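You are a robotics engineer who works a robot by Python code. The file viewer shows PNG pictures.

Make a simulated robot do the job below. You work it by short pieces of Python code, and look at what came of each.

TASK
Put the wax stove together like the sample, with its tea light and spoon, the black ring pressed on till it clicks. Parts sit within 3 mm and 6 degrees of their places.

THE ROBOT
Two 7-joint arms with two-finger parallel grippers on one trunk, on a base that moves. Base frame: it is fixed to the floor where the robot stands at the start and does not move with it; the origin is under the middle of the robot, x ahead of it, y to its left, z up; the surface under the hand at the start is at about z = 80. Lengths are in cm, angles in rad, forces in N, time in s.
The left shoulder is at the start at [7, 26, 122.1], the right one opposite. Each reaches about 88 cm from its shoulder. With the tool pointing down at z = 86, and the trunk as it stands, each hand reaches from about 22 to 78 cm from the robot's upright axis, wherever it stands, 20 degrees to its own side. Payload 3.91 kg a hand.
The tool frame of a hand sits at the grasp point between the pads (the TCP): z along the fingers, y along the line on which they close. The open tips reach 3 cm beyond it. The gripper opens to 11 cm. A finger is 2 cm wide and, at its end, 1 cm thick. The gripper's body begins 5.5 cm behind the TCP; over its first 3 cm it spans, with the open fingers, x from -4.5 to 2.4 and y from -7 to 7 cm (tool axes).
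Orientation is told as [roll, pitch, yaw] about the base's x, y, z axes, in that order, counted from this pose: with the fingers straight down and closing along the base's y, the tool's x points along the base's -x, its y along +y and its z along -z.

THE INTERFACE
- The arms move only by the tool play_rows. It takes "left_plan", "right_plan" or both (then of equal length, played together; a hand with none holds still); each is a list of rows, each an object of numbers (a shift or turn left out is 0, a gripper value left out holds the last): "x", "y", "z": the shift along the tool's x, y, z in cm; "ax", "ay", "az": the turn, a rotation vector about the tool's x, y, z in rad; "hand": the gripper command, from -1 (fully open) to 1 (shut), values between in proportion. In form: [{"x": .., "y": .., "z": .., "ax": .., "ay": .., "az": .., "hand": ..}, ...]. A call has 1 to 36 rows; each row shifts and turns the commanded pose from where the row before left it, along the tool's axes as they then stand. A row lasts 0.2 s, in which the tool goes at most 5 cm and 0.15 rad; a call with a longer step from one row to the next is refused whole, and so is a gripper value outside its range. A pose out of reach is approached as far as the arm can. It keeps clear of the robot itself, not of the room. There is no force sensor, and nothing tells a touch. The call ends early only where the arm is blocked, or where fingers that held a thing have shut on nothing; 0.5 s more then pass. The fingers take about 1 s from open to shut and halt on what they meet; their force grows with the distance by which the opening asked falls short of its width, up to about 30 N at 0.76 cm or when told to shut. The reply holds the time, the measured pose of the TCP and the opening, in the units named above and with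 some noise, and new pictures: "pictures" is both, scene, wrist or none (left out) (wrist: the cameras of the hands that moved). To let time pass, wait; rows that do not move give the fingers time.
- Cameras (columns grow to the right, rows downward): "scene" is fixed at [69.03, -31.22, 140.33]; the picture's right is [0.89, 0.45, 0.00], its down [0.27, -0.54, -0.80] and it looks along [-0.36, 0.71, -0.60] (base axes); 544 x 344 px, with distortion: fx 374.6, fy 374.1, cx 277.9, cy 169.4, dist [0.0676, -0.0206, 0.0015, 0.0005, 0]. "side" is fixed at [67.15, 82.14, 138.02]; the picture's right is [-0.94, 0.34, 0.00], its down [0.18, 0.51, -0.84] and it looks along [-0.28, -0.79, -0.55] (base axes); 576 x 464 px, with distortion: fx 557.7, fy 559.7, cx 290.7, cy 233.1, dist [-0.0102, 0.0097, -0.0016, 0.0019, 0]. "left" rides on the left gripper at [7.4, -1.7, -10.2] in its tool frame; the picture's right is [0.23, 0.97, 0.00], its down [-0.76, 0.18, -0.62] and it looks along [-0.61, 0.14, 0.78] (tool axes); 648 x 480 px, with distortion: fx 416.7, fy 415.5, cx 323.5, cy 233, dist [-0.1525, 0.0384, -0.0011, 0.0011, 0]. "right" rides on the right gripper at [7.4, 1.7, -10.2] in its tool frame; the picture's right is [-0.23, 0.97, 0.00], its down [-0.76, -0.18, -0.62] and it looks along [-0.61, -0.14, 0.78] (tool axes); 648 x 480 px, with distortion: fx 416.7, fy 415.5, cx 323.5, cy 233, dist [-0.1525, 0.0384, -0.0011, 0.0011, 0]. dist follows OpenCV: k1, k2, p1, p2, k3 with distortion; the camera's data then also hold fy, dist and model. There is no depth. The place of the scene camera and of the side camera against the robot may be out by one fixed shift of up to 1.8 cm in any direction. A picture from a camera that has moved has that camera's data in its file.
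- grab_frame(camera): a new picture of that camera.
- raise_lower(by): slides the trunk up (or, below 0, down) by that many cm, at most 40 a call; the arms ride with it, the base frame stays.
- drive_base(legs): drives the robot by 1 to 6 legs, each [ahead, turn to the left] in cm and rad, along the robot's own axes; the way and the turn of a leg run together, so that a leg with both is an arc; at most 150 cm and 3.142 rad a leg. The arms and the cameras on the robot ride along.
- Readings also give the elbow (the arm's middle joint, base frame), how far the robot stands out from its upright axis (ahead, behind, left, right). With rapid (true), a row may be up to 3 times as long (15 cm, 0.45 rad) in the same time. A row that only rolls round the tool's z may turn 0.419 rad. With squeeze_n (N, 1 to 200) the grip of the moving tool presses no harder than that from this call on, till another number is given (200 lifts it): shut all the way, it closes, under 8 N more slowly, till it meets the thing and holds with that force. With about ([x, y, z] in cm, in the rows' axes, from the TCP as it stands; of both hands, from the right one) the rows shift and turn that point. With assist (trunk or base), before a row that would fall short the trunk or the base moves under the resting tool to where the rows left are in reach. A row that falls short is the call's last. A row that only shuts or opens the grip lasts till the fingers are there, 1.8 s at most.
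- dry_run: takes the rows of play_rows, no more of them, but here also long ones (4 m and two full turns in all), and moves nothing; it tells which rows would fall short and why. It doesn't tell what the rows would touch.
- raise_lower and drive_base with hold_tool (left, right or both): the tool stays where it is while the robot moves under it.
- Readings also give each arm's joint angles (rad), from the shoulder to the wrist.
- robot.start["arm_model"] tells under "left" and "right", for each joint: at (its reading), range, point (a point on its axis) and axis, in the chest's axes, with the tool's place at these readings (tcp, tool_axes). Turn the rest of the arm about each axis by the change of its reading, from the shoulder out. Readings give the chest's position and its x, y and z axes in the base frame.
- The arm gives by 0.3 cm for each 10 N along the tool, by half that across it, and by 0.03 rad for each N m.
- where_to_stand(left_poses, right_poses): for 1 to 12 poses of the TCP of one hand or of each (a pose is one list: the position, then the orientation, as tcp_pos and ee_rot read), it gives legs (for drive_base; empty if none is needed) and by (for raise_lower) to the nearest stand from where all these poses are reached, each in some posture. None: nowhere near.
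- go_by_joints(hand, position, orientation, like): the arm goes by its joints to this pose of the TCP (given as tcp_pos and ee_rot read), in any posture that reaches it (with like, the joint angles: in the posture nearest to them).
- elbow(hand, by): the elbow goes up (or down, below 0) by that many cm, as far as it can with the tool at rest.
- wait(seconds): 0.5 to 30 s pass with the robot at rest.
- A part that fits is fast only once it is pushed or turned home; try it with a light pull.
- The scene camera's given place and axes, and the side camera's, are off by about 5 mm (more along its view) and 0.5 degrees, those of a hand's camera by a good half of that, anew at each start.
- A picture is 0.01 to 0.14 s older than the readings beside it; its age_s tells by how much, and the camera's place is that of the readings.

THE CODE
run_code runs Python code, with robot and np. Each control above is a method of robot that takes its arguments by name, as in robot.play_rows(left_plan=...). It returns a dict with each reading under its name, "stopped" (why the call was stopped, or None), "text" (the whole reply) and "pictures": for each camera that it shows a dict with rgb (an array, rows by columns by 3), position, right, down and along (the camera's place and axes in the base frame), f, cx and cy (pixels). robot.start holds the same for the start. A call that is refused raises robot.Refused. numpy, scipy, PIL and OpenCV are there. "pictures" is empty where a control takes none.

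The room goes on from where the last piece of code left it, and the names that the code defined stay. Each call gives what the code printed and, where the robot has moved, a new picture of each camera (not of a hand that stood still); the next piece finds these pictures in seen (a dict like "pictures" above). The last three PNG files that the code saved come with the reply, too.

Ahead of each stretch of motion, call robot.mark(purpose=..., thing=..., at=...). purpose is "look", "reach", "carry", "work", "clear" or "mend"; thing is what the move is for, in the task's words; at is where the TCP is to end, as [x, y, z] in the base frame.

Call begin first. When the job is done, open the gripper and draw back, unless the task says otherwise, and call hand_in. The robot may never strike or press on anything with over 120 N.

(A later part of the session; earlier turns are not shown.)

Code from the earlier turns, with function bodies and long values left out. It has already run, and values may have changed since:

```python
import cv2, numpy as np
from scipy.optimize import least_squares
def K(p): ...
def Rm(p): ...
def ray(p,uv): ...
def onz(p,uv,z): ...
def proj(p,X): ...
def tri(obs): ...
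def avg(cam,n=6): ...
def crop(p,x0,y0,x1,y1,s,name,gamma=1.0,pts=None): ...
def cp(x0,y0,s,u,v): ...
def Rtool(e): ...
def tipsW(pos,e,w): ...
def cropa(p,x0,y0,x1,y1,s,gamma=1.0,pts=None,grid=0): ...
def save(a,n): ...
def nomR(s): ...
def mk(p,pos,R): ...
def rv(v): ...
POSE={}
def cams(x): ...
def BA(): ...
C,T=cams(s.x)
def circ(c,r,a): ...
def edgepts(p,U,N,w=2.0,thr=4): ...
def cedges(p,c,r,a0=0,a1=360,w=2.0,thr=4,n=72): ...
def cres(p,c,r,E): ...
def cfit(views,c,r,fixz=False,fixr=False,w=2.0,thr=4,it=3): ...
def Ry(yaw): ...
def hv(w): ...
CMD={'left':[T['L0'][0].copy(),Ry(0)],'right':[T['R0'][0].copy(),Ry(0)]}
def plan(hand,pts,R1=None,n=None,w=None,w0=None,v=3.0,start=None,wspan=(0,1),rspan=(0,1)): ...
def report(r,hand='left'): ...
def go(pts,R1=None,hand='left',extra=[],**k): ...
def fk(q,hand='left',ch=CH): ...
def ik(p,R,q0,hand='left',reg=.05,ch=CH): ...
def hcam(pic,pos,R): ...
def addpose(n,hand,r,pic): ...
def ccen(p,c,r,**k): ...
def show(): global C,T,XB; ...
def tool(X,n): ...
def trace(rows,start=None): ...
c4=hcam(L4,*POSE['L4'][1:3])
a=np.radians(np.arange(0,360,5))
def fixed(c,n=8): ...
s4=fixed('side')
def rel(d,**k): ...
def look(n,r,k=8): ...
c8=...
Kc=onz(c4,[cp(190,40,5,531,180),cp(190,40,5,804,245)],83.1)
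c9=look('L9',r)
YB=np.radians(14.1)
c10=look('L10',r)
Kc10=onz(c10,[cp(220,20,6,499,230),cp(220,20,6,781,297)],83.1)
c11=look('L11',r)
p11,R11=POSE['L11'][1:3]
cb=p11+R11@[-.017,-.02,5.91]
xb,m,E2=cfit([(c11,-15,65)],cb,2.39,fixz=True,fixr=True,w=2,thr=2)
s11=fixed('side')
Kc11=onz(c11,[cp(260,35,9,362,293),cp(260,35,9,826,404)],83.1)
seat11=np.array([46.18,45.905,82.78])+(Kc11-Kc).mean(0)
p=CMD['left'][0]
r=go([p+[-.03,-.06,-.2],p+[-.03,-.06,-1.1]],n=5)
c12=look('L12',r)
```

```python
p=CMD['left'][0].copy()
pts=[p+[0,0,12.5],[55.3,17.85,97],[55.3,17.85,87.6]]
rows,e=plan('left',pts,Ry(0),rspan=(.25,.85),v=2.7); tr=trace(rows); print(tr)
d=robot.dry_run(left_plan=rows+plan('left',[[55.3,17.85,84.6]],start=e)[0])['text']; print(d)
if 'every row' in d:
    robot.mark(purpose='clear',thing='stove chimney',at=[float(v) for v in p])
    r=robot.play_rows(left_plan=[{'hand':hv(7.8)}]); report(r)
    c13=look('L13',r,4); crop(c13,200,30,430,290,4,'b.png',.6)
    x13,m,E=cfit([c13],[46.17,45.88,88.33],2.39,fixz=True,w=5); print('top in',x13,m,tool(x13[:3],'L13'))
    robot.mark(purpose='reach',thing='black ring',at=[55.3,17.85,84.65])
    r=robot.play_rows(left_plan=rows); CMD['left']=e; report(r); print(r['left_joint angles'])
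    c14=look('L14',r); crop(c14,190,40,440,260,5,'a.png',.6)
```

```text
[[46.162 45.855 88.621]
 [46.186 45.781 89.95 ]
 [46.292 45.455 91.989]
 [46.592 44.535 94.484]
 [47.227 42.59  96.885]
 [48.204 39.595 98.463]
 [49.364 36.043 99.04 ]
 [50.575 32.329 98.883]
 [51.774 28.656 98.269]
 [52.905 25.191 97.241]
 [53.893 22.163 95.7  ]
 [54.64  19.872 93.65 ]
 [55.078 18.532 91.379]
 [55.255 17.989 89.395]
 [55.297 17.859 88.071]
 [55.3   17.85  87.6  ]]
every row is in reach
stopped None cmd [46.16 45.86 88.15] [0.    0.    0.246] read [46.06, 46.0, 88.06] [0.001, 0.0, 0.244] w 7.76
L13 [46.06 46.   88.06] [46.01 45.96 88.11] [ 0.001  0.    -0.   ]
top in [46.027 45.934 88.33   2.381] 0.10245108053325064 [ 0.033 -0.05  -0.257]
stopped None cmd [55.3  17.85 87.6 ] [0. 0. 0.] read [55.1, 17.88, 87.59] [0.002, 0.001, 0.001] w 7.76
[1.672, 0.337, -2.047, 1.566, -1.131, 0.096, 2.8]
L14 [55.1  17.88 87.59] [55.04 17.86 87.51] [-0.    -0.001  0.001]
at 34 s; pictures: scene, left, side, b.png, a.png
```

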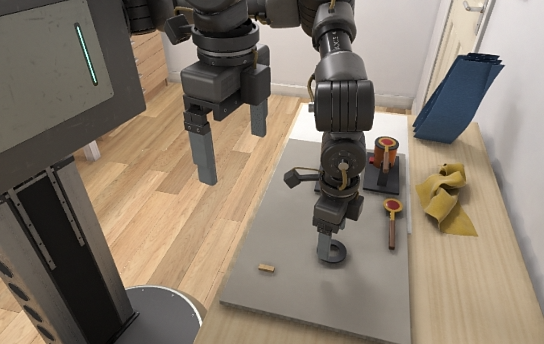

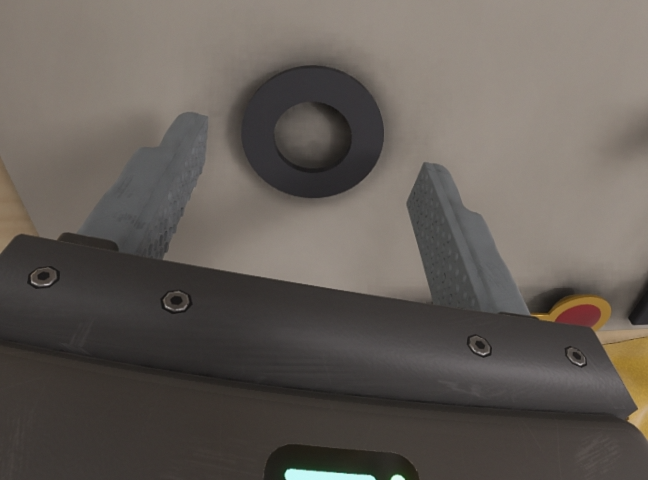

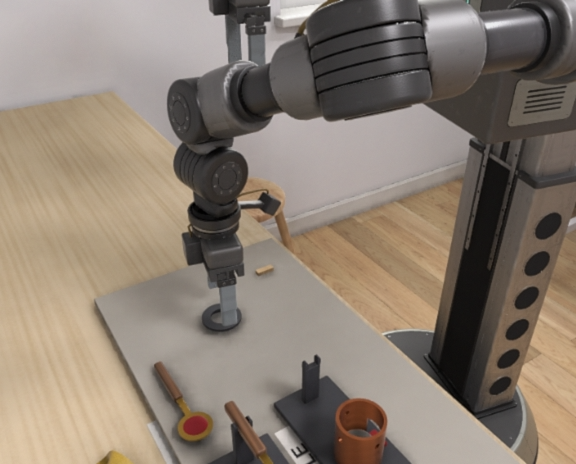

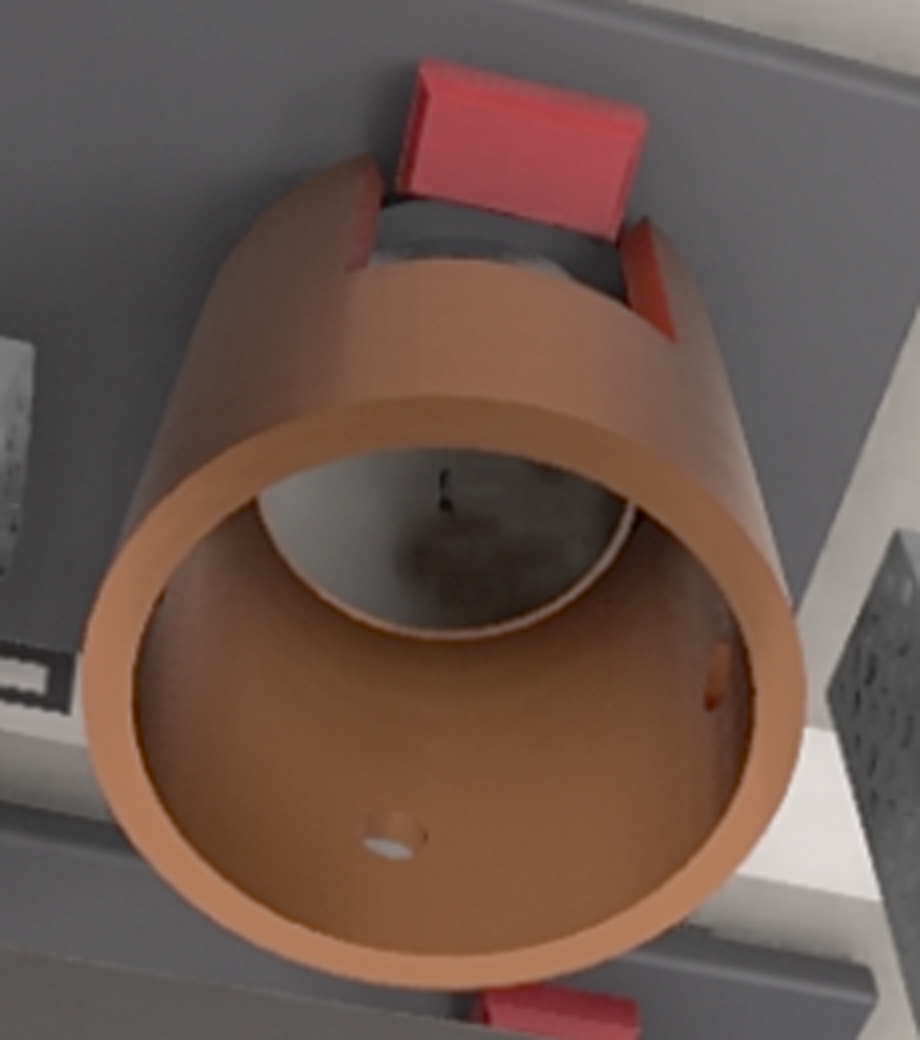

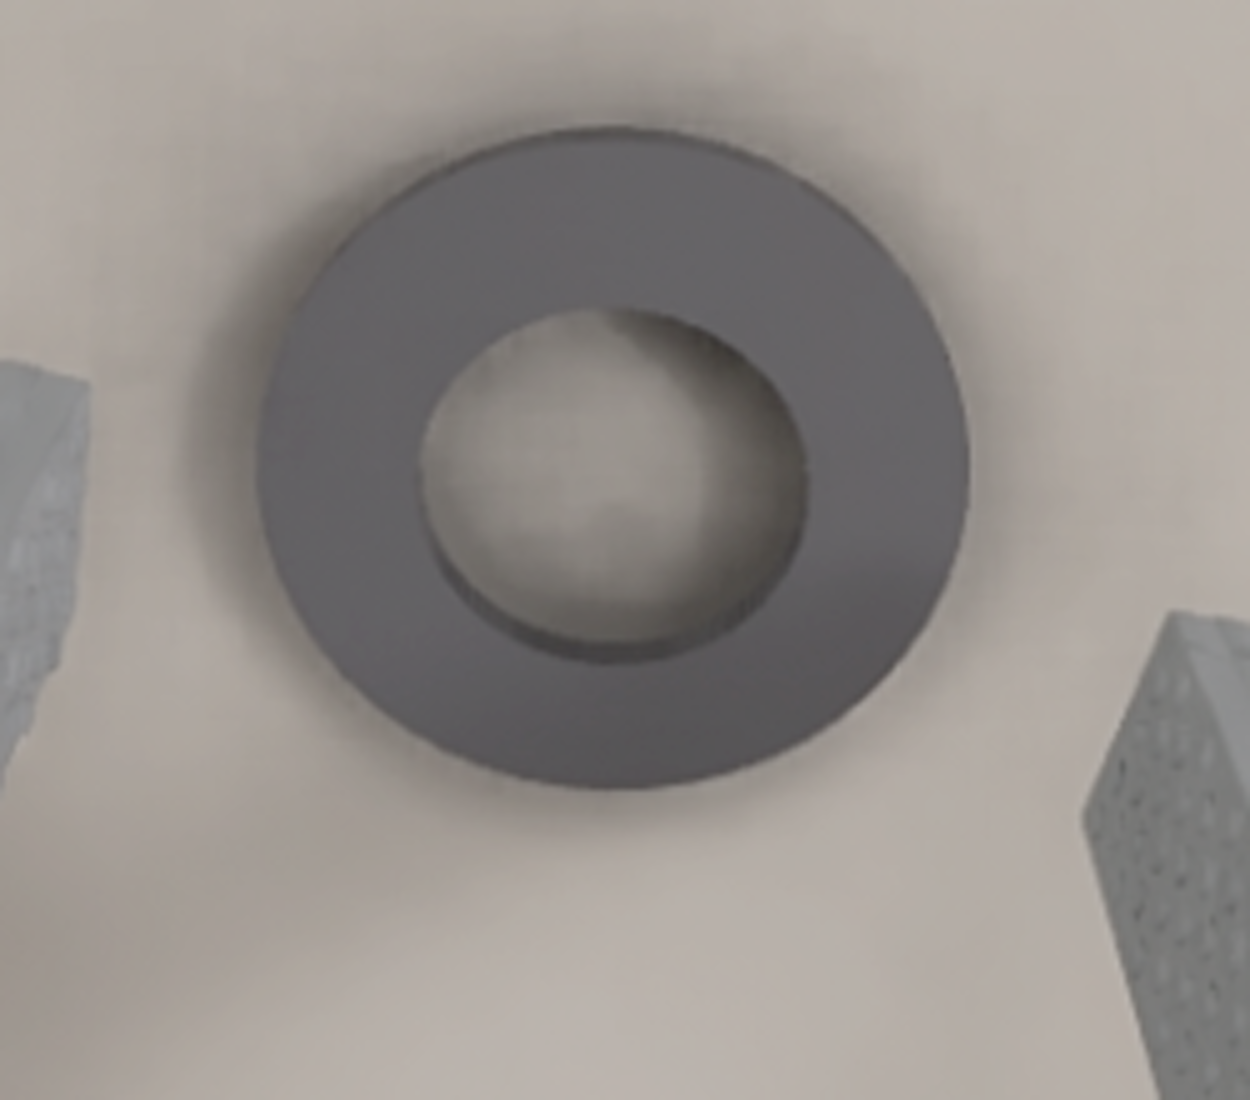

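```python
xo,m,E=cfit([(c14,-100,120)],[55.25,17.85,82.3],2.98,fixz=True,w=5); print('out',xo,m,tool(xo[:3],'L14'))
xi,m,E=cfit([(c14,100,280)],xo[:3],1.63,fixz=True,w=3); print('in',xi,m)
for z in(82.0,81.9): print(z,cfit([(c14,-50,30)],[xo[0],xo[1],z],xi[3],fixz=True,fixr=True,w=2)[:2])
print('3view',cfit([(c14,-100,120),(c8,0,150),(c9,0,100),(C['L1'],-110,50),(C['R0'],-40,120)],xo[:3],2.98,w=4)[:2])
s14=fixed('side'); print('chim',cfit([s14],[46.16,45.9,88.3],2.39,fixz=True,w=1.5)[:2])
crop(s14,290,345,410,464,9,'a.png',.7)
crop(c9,520,35,648,190,7,'b.png',.5)
```

```text
out [55.245 17.824 82.3    2.966] 0.0962626535596052 [-0.167 -0.061  5.271]
in [55.247 17.831 82.3    1.623] 0.10284988415747921
82.0 (array([55.203, 17.809, 82.   ,  1.623]), np.float64(0.0982411092269409))
81.9 (array([55.26 , 17.815, 81.9  ,  1.623]), np.float64(0.09788140197098677))
3view (array([55.303, 17.834, 82.296,  2.966]), np.float64(0.45807453141991294))
chim (array([46.136, 45.872, 88.3  ,  2.402]), np.float64(0.09704573113610346))
at 34 s; pictures: a.png, b.png
```

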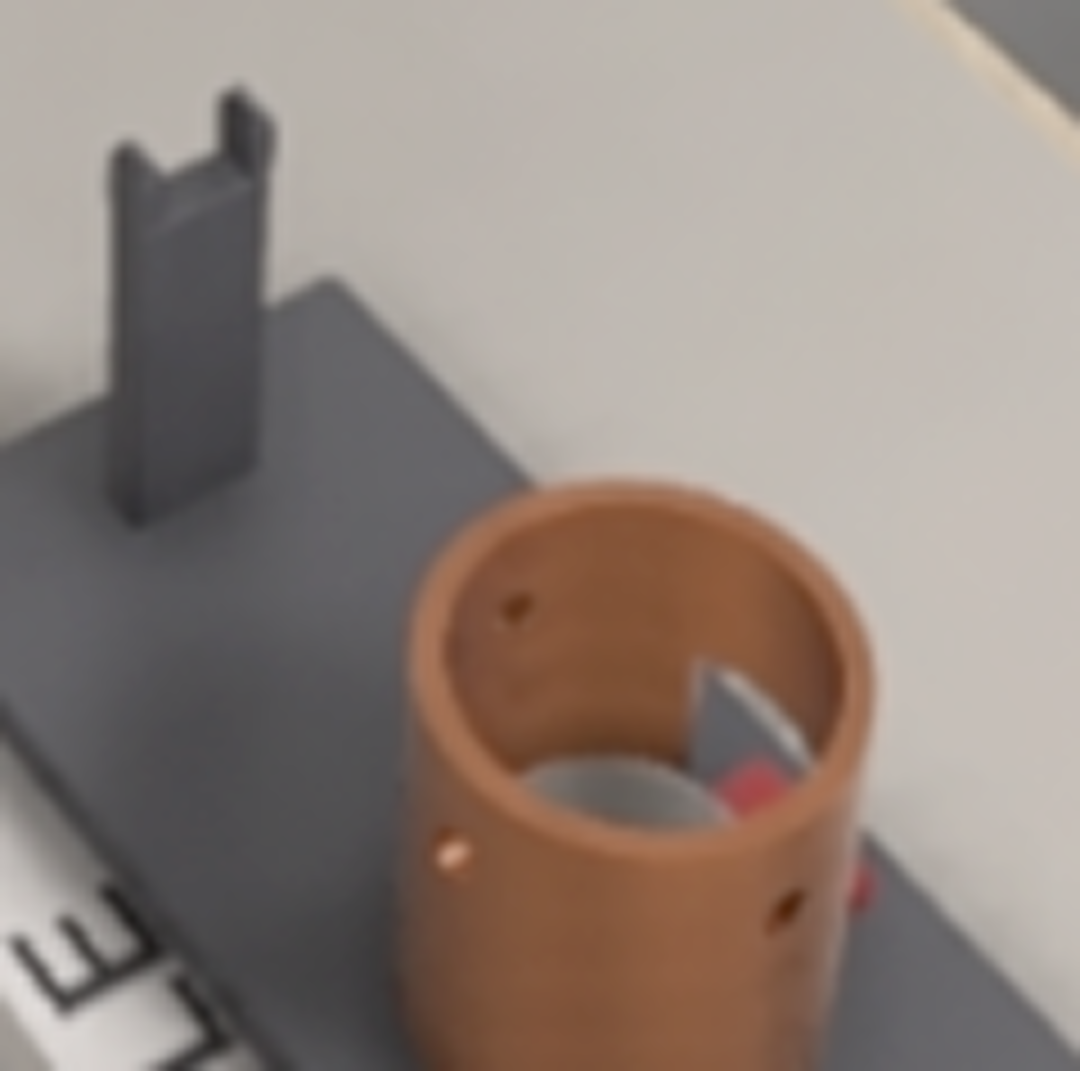

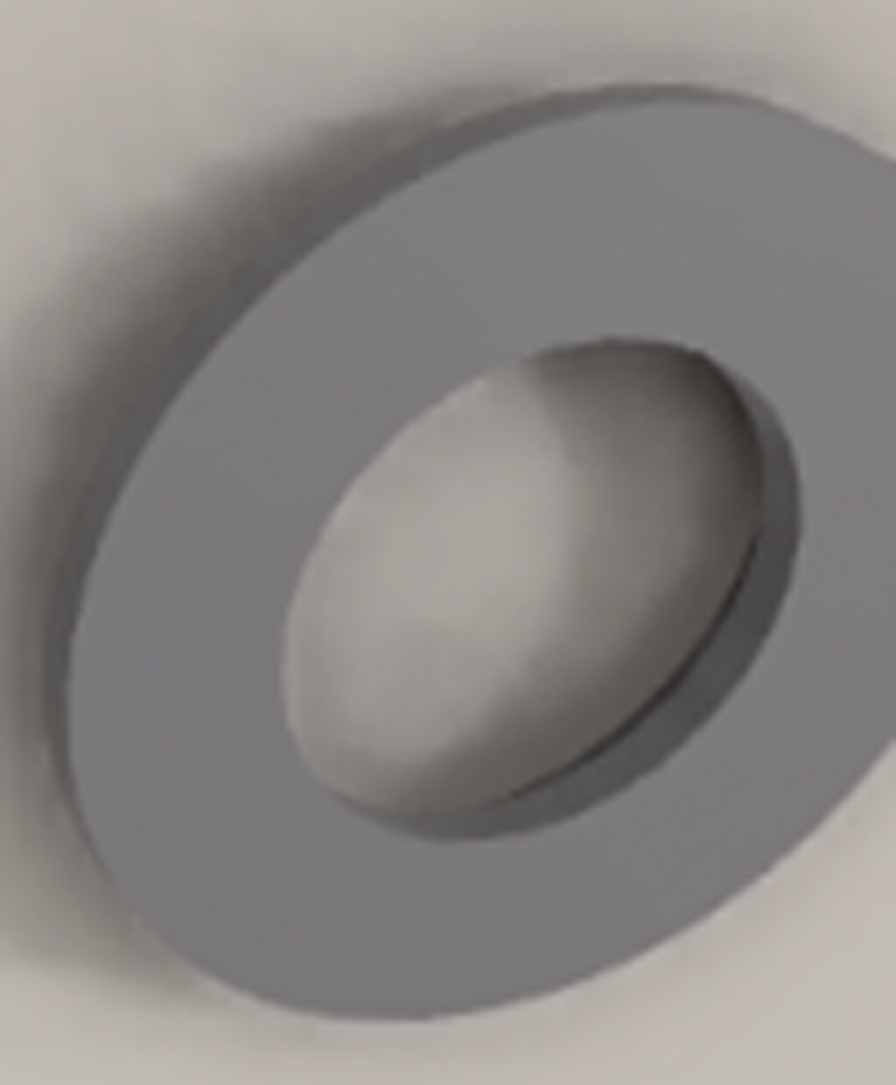

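```python
rows,e=plan('left',[[55.31,17.81,84.66]],n=5,w=6.8,w0=7.8)
r=robot.play_rows(left_plan=rows+[{'hand':1}],squeeze_n=30); CMD['left']=e; report(r)
c15=look('L15',r)
xo,m,E=cfit([(c15,-70,80)],[55.3,17.83,82.3],2.97,fixz=True,w=5); print('out',xo,m,tool(xo[:3],'L15'))
xi,m,E2=cfit([(c15,100,280)],xo[:3],1.62,fixz=True,w=3); print('in',xi,m,tool(xi[:3],'L15'))
crop(c15,190,60,440,280,5,'a.png',.6,np.r_[E[0],E2[0]])
```

```text
stopped None cmd [55.31 17.81 84.66] [0. 0. 0.] read [55.3, 17.78, 84.62] [0.002, 0.003, 0.002] w 5.86
L15 [55.3  17.78 84.62] [55.18 17.73 84.59] [0.001 0.001 0.001]
out [55.308 17.763 82.3    2.984] 0.08842013194259551 [-0.044 -0.009  2.314]
in [55.314 17.767 82.3    1.63 ] 0.10407496806986327 [-0.05  -0.004  2.314]
at 36 s; pictures: scene, left, side, a.png
```

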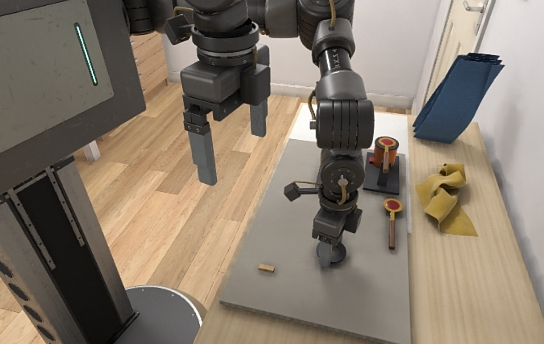

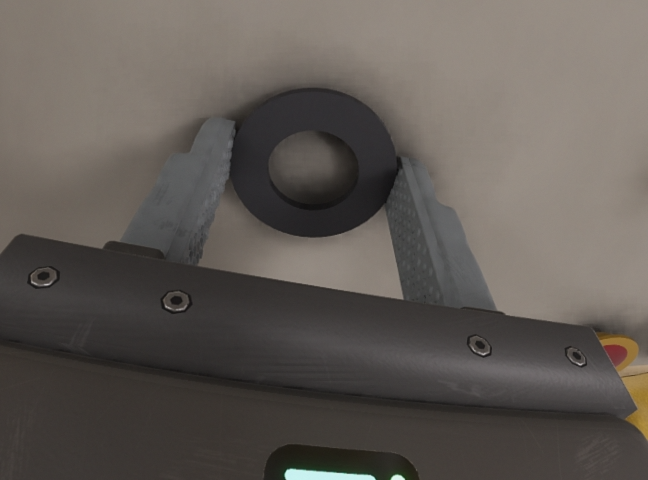

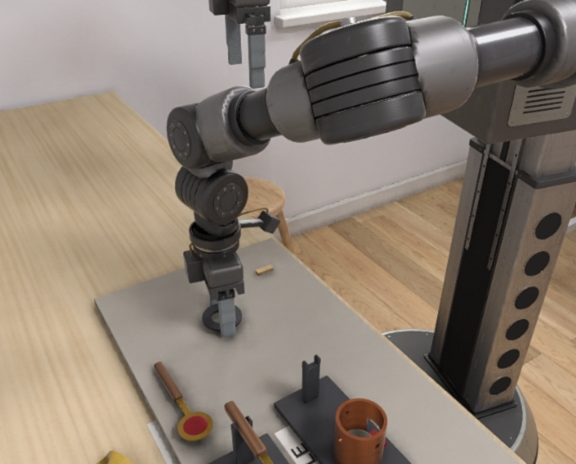

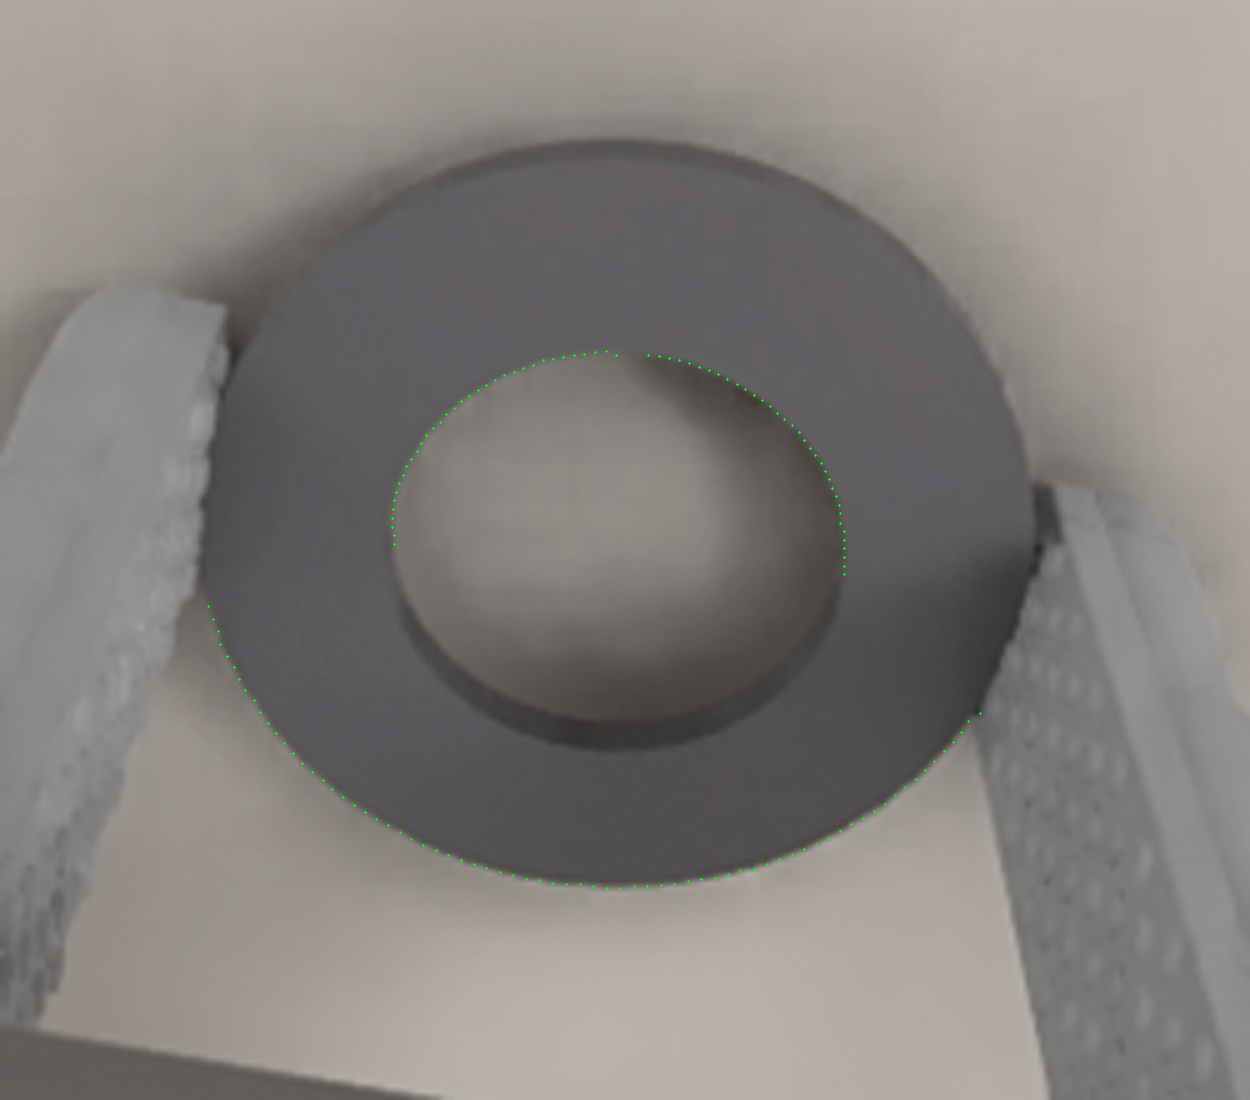

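```python
p=CMD['left'][0].copy()
pts=[p+[0,0,10.5],[46.12,45.85,100],[46.12,45.85,93.4]]
rows,e=plan('left',pts,Ry(YB),v=2.7); tr=trace(rows); print(tr)
near=tr[(tr[:,1]>31.5)&(tr[:,1]<42)]; assert near[:,2].min()>95
robot.mark(purpose='carry',thing='black ring',at=[46.12,45.85,91.3])
r=go(pts,Ry(YB),v=2.7); c16=look('L16',r); p16,R16=POSE['L16'][1:3]
rt_=p16+R16@[-.045,-.007,2.31]
xo,m,E=cfit([(c16,-70,80)],rt_,2.98,fixz=True,fixr=True,w=2); print('ring out',xo,m,tool(xo[:3],'L16'))
xc,m,E2=cfit([(c16,130,260)],[46.15,45.88,88.32],2.78,fixz=True,fixr=True,w=3,thr=2); print('chim out',xc,m,tool(xc[:3],'L16'))
crop(c16,200,20,430,250,5,'a.png',.6,np.r_[E[0],E2[0]])
s16=fixed('side'); crop(s16,320,370,410,464,11,'b.png',.6)
```

```text
[[55.307 17.818 85.156]
 [55.27  17.932 86.548]
 [55.115 18.406 88.645]
 [54.726 19.593 91.122]
 [54.03  21.715 93.492]
 [53.073 24.635 95.379]
 [51.958 28.038 96.702]
 [50.776 31.645 97.548]
 [49.596 35.244 98.057]
 [48.472 38.673 98.227]
 [47.461 41.757 97.899]
 [46.662 44.196 96.87 ]
 [46.233 45.507 95.245]
 [46.127 45.829 93.896]
 [46.12  45.85  93.4  ]]
stopped None cmd [46.12 45.85 93.4 ] [0.    0.    0.246] read [45.98, 45.91, 93.45] [-0.002, 0.003, 0.242] w 5.86
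L16 [45.98 45.91 93.45] [45.92 45.86 93.26] [-0.     0.003 -0.002]
ring out [46.012 45.89  91.093  2.98 ] 0.1113703974464085 [-0.049 -0.013  2.31 ]
chim out [46.158 45.918 88.32   2.78 ] 0.20293187752235314 [-0.203 -0.015  5.082]
at 39 s; pictures: scene, left, side, a.png, b.png
```

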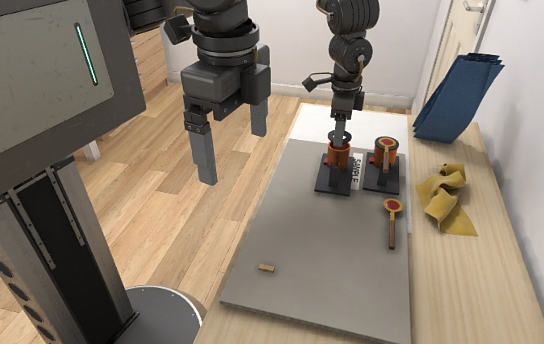

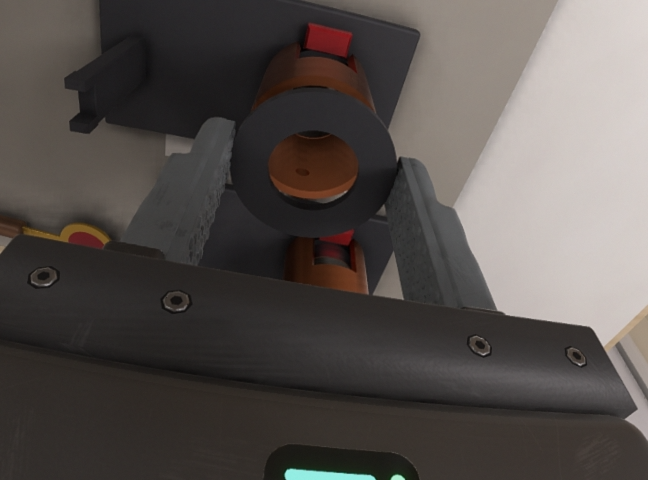

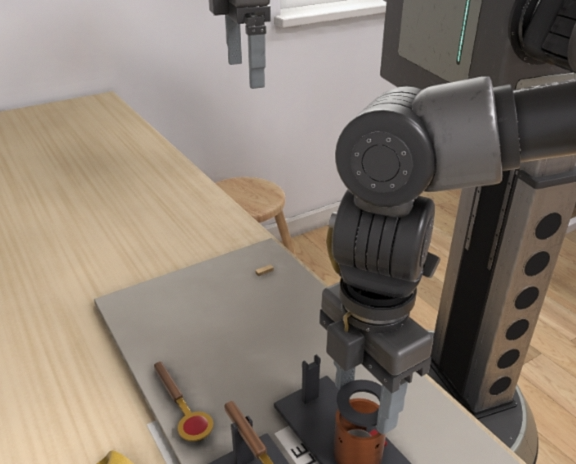

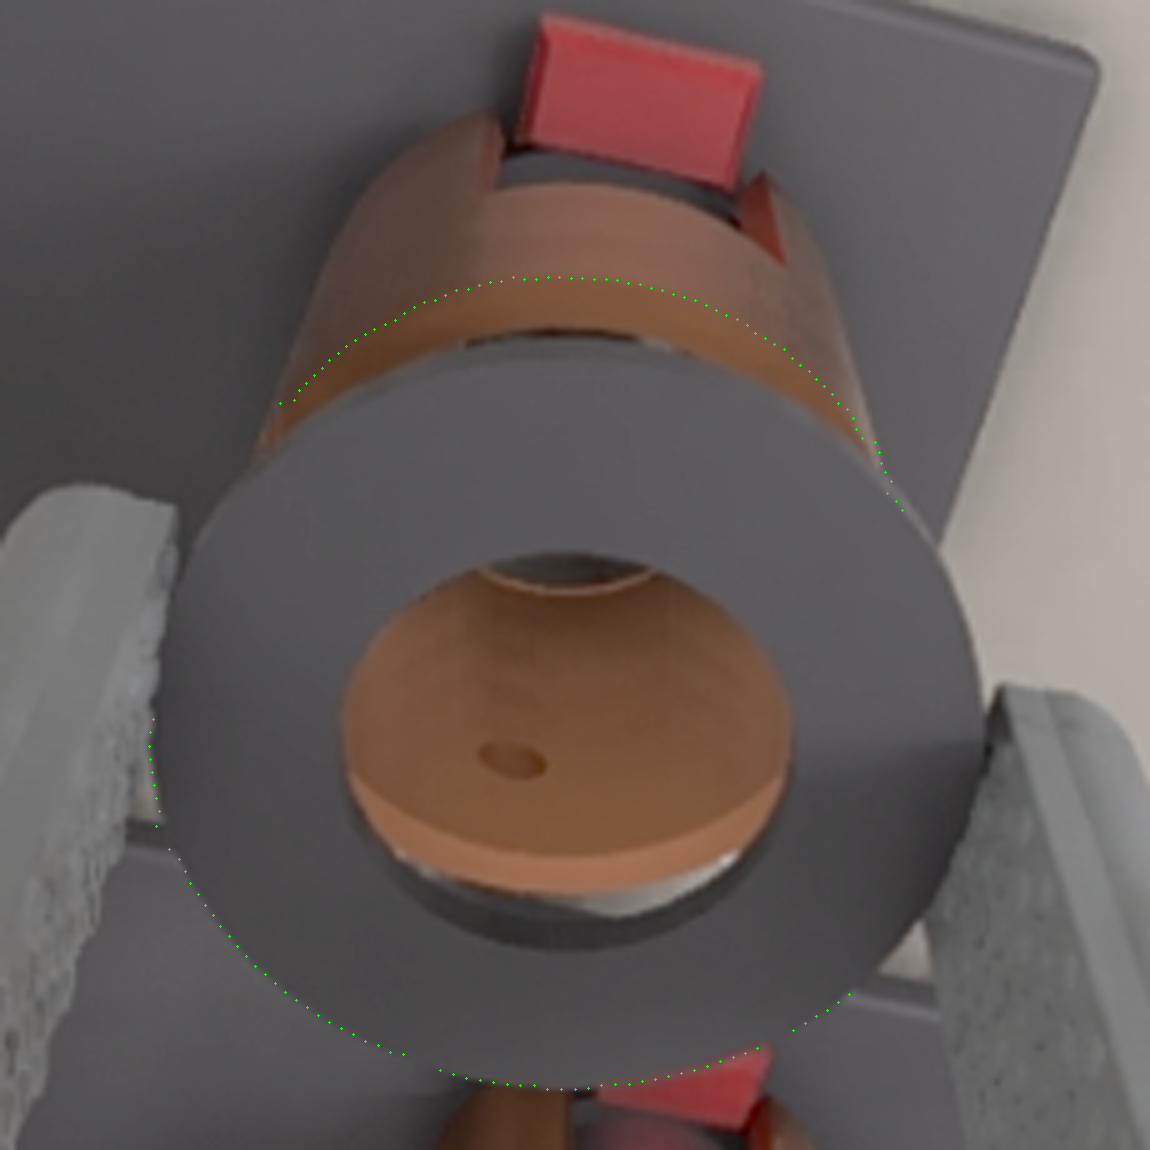

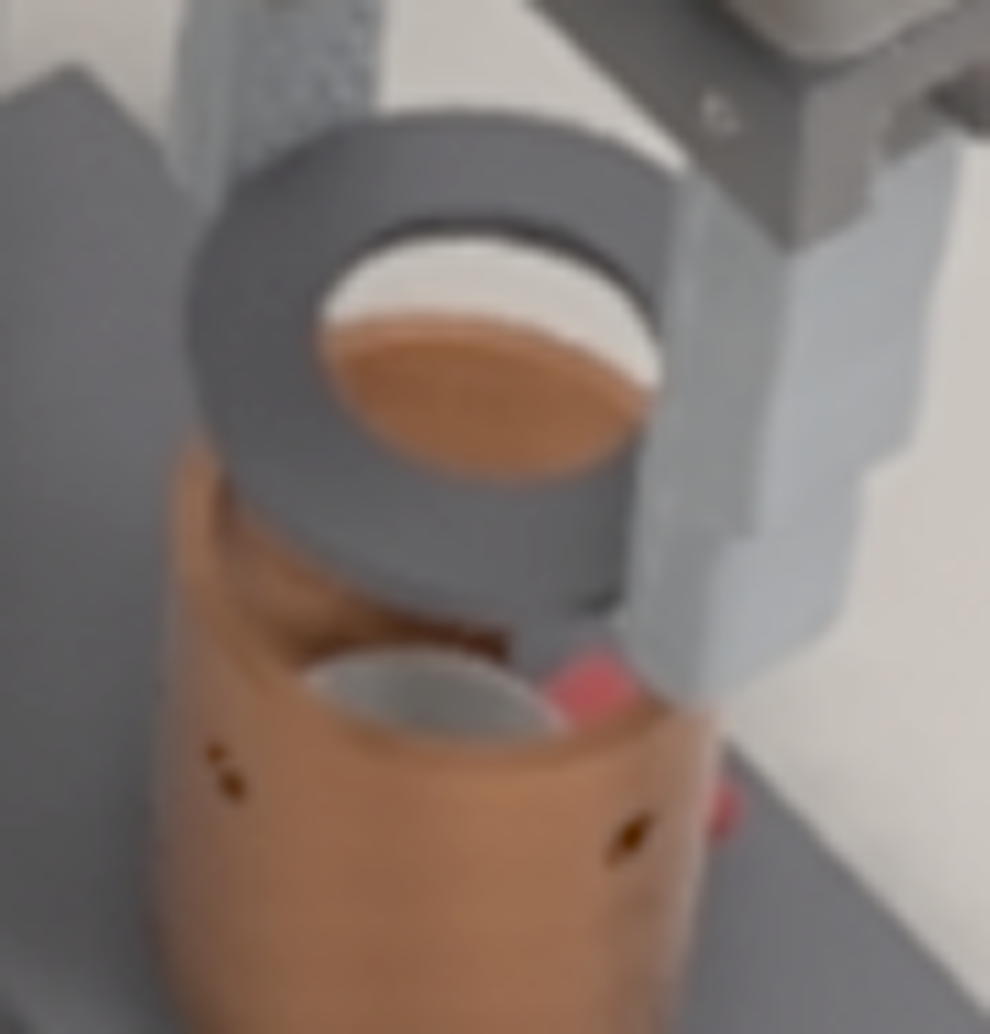

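```python
print('chim both arcs',cfit([(c16,150,240),(c16,-10,35)],xc[:3],2.78,fixz=True,w=2,thr=2)[:2])
r=rel([.03,.04,-1.5],n=4); c17=look('L17',r); p17,R17=POSE['L17'][1:3]
def redmask(p,box):
    x0,y0,x1,y1=box; im=cv2.resize(p['rgb'][y0:y1,x0:x1].astype(np.float32),None,fx=4,fy=4,interpolation=cv2.INTER_LINEAR)
    sc_=im[:,:,0]-1.6*im[:,:,1]; m=(sc_>.5*np.percentile(sc_,93)).astype(np.uint8)
    m=cv2.morphologyEx(m,cv2.MORPH_OPEN,np.ones((7,7),np.uint8))
    n,l,st,ce=cv2.connectedComponentsWithStats(m); i=1+np.argmax(st[1:,4]); return cp(x0,y0,4,*ce[i]),st[i,4]/16
def keyat(c):
    u=proj(c,[43.42,45.25,83.0])[0].astype(int); uv,ar=redmask(c,(u[0]-45,max(0,u[1]-35),u[0]+45,u[1]+35)); return onz(c,uv,82.9),ar
for nm,c in[('c4',c4),('c10',c10),('c12',c12),('c16',c16),('c17',c17)]: print(nm,keyat(c))
ch17=xc[:3]+keyat(c17)[0]-keyat(c16)[0]; print('chim',ch17,'ring',p17+R17@[-.049,-.01,2.9])
crop(c17,200,20,430,250,5,'a.png',.6,proj(c17,circ(ch17,2.78,a)))
```

```text
chim both arcs (array([46.183, 45.926, 88.32 ,  2.8  ]), np.float64(0.10772090304985876))
stopped None cmd [46.15 45.89 91.9 ] [0.    0.    0.246] read [46.17, 45.96, 91.89] [0.0, 0.003, 0.242] w 5.86
L17 [46.17 45.96 91.89] [46.01 45.81 91.78] [-0.     0.002 -0.002]
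c4 (array([43.362, 45.182, 82.9  ]), np.float64(1756.5))
c10 (array([43.382, 45.157, 82.9  ]), np.float64(1285.375))
c12 (array([43.361, 45.149, 82.9  ]), np.float64(1695.5))
c16 (array([43.34 , 45.188, 82.9  ]), np.float64(1036.1875))
c17 (array([43.397, 45.247, 82.9  ]), np.float64(1168.625))
chim [46.214 45.977 88.32 ] ring [46.174 45.922 88.963]
at 41 s; pictures: scene, left, side, a.png
```

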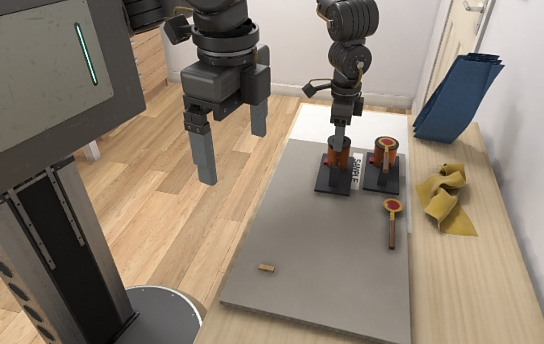

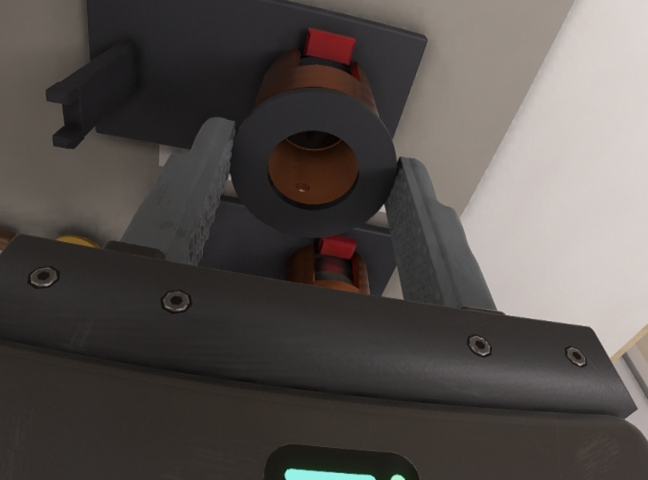

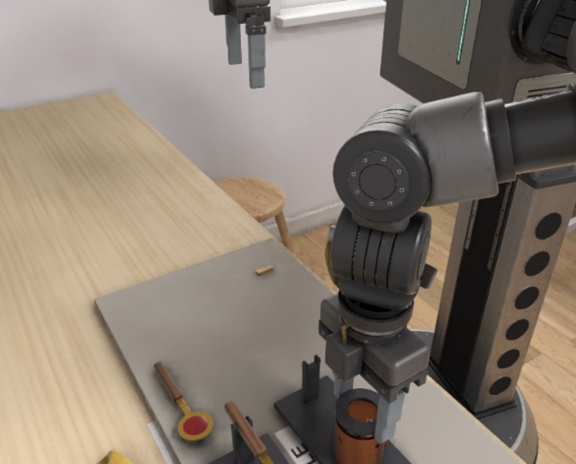

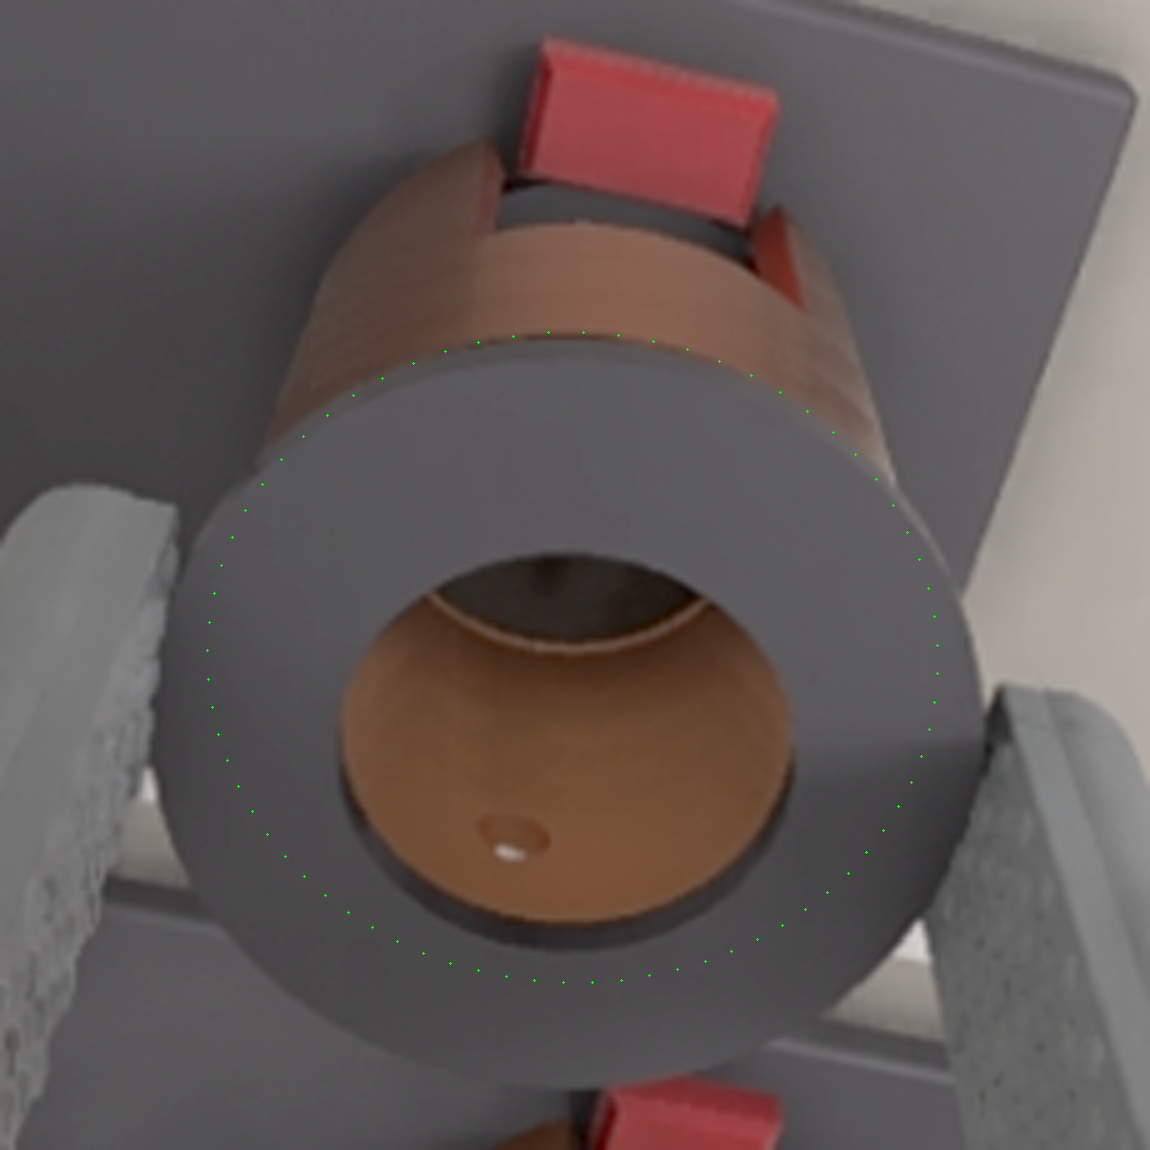

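```python
FE=[((308,29),82.3),((355,39),82.3),((305,54),83.1),((349,64),83.1),((425,38),82.3),((48,96),89.3),((55,141),89.3),((78,146),89.0),((161,165),81.4),((98,133),82.3),((321,238),82.3),((355,243),82.3)]
def track(c0,n0_,c1,n1_,FE=FE):
    U=np.array([f[0] for f in FE],np.float32); X=np.array([onz(c0,f[0],f[1]) for f in FE])
    g=lambda c:cv2.cvtColor((255*(c['rgb']/255.)**.7).astype(np.uint8),cv2.COLOR_RGB2GRAY)
    gr=lambda c:(255*(c['rgb'][:,:,0]/255.)**.7).astype(np.uint8)
    V,st,er=cv2.calcOpticalFlowPyrLK(gr(c0),gr(c1),U,proj(c1,X).astype(np.float32),winSize=(13,13),maxLevel=1,flags=cv2.OPTFLOW_USE_INITIAL_FLOW)
    p_,R_=POSE[n1_][1:3]
    f=lambda v:np.r_[((proj(hcam(c1,p_+v[:3],rv(v[3:])@R_),X)-V)/.3).ravel(),v[3:]/.003]
    s_=least_squares(f,np.zeros(6),loss='soft_l1',x_scale=[.1]*3+[.003]*3); return p_+s_.x[:3],s_.x[3:],np.round(np.abs(s_.fun[:-3]).mean()*.3,2)
def ringin(c,n):
    p_,R_=POSE[n][1:3]; t=p_+R_@[-.045,-.007,2.31]
    x1,m,E=cfit([(c,-50,70)],t,2.98,fixz=True,fixr=True,w=3); x2,m,E=cfit([(c,110,270)],t,1.63,fixz=True,fixr=True,w=3)
    return tool(x1[:3],n),tool(x2[:3],n)
print(track(c17,'L17',c16,'L16'),p16,p17,ringin(c17,'L17'))
p=CMD['left'][0]
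r=go([p+[.05,.055,-.15],p+[.05,.055,-.9]],n=5); c18=look('L18',r)
print(track(c17,'L17',c18,'L18'),ringin(c18,'L18'))
crop(c18,200,20,430,250,5,'a.png',.6)
s18=fixed('side'); crop(s18,320,370,410,464,11,'b.png',.6)
q18=fixed('scene'); crop(q18,315,120,405,200,12,'c.png',.7)
```

```text
(array([46.103, 45.978, 93.264]), array([-0.001,  0.005, -0.002]), np.float64(1.71)) [45.965 45.897 93.403] [46.131 45.922 91.863] (array([-0.056, -0.005,  2.31 ]), array([-0.055, -0.011,  2.31 ]))
stopped None cmd [46.2   45.945 91.   ] [0.    0.    0.246] read [46.22, 45.93, 91.11] [-0.002, 0.003, 0.242] w 5.86
L18 [46.22 45.93 91.11] [46.   45.97 91.18] [-0.001  0.002 -0.   ]
(array([46.194, 46.04 , 91.049]), array([-0., -0., -0.]), np.float64(0.28)) (array([-0.056, -0.01 ,  2.31 ]), array([-0.056, -0.002,  2.31 ]))
at 42 s; pictures: scene, left, side, a.png, b.png, c.png
```

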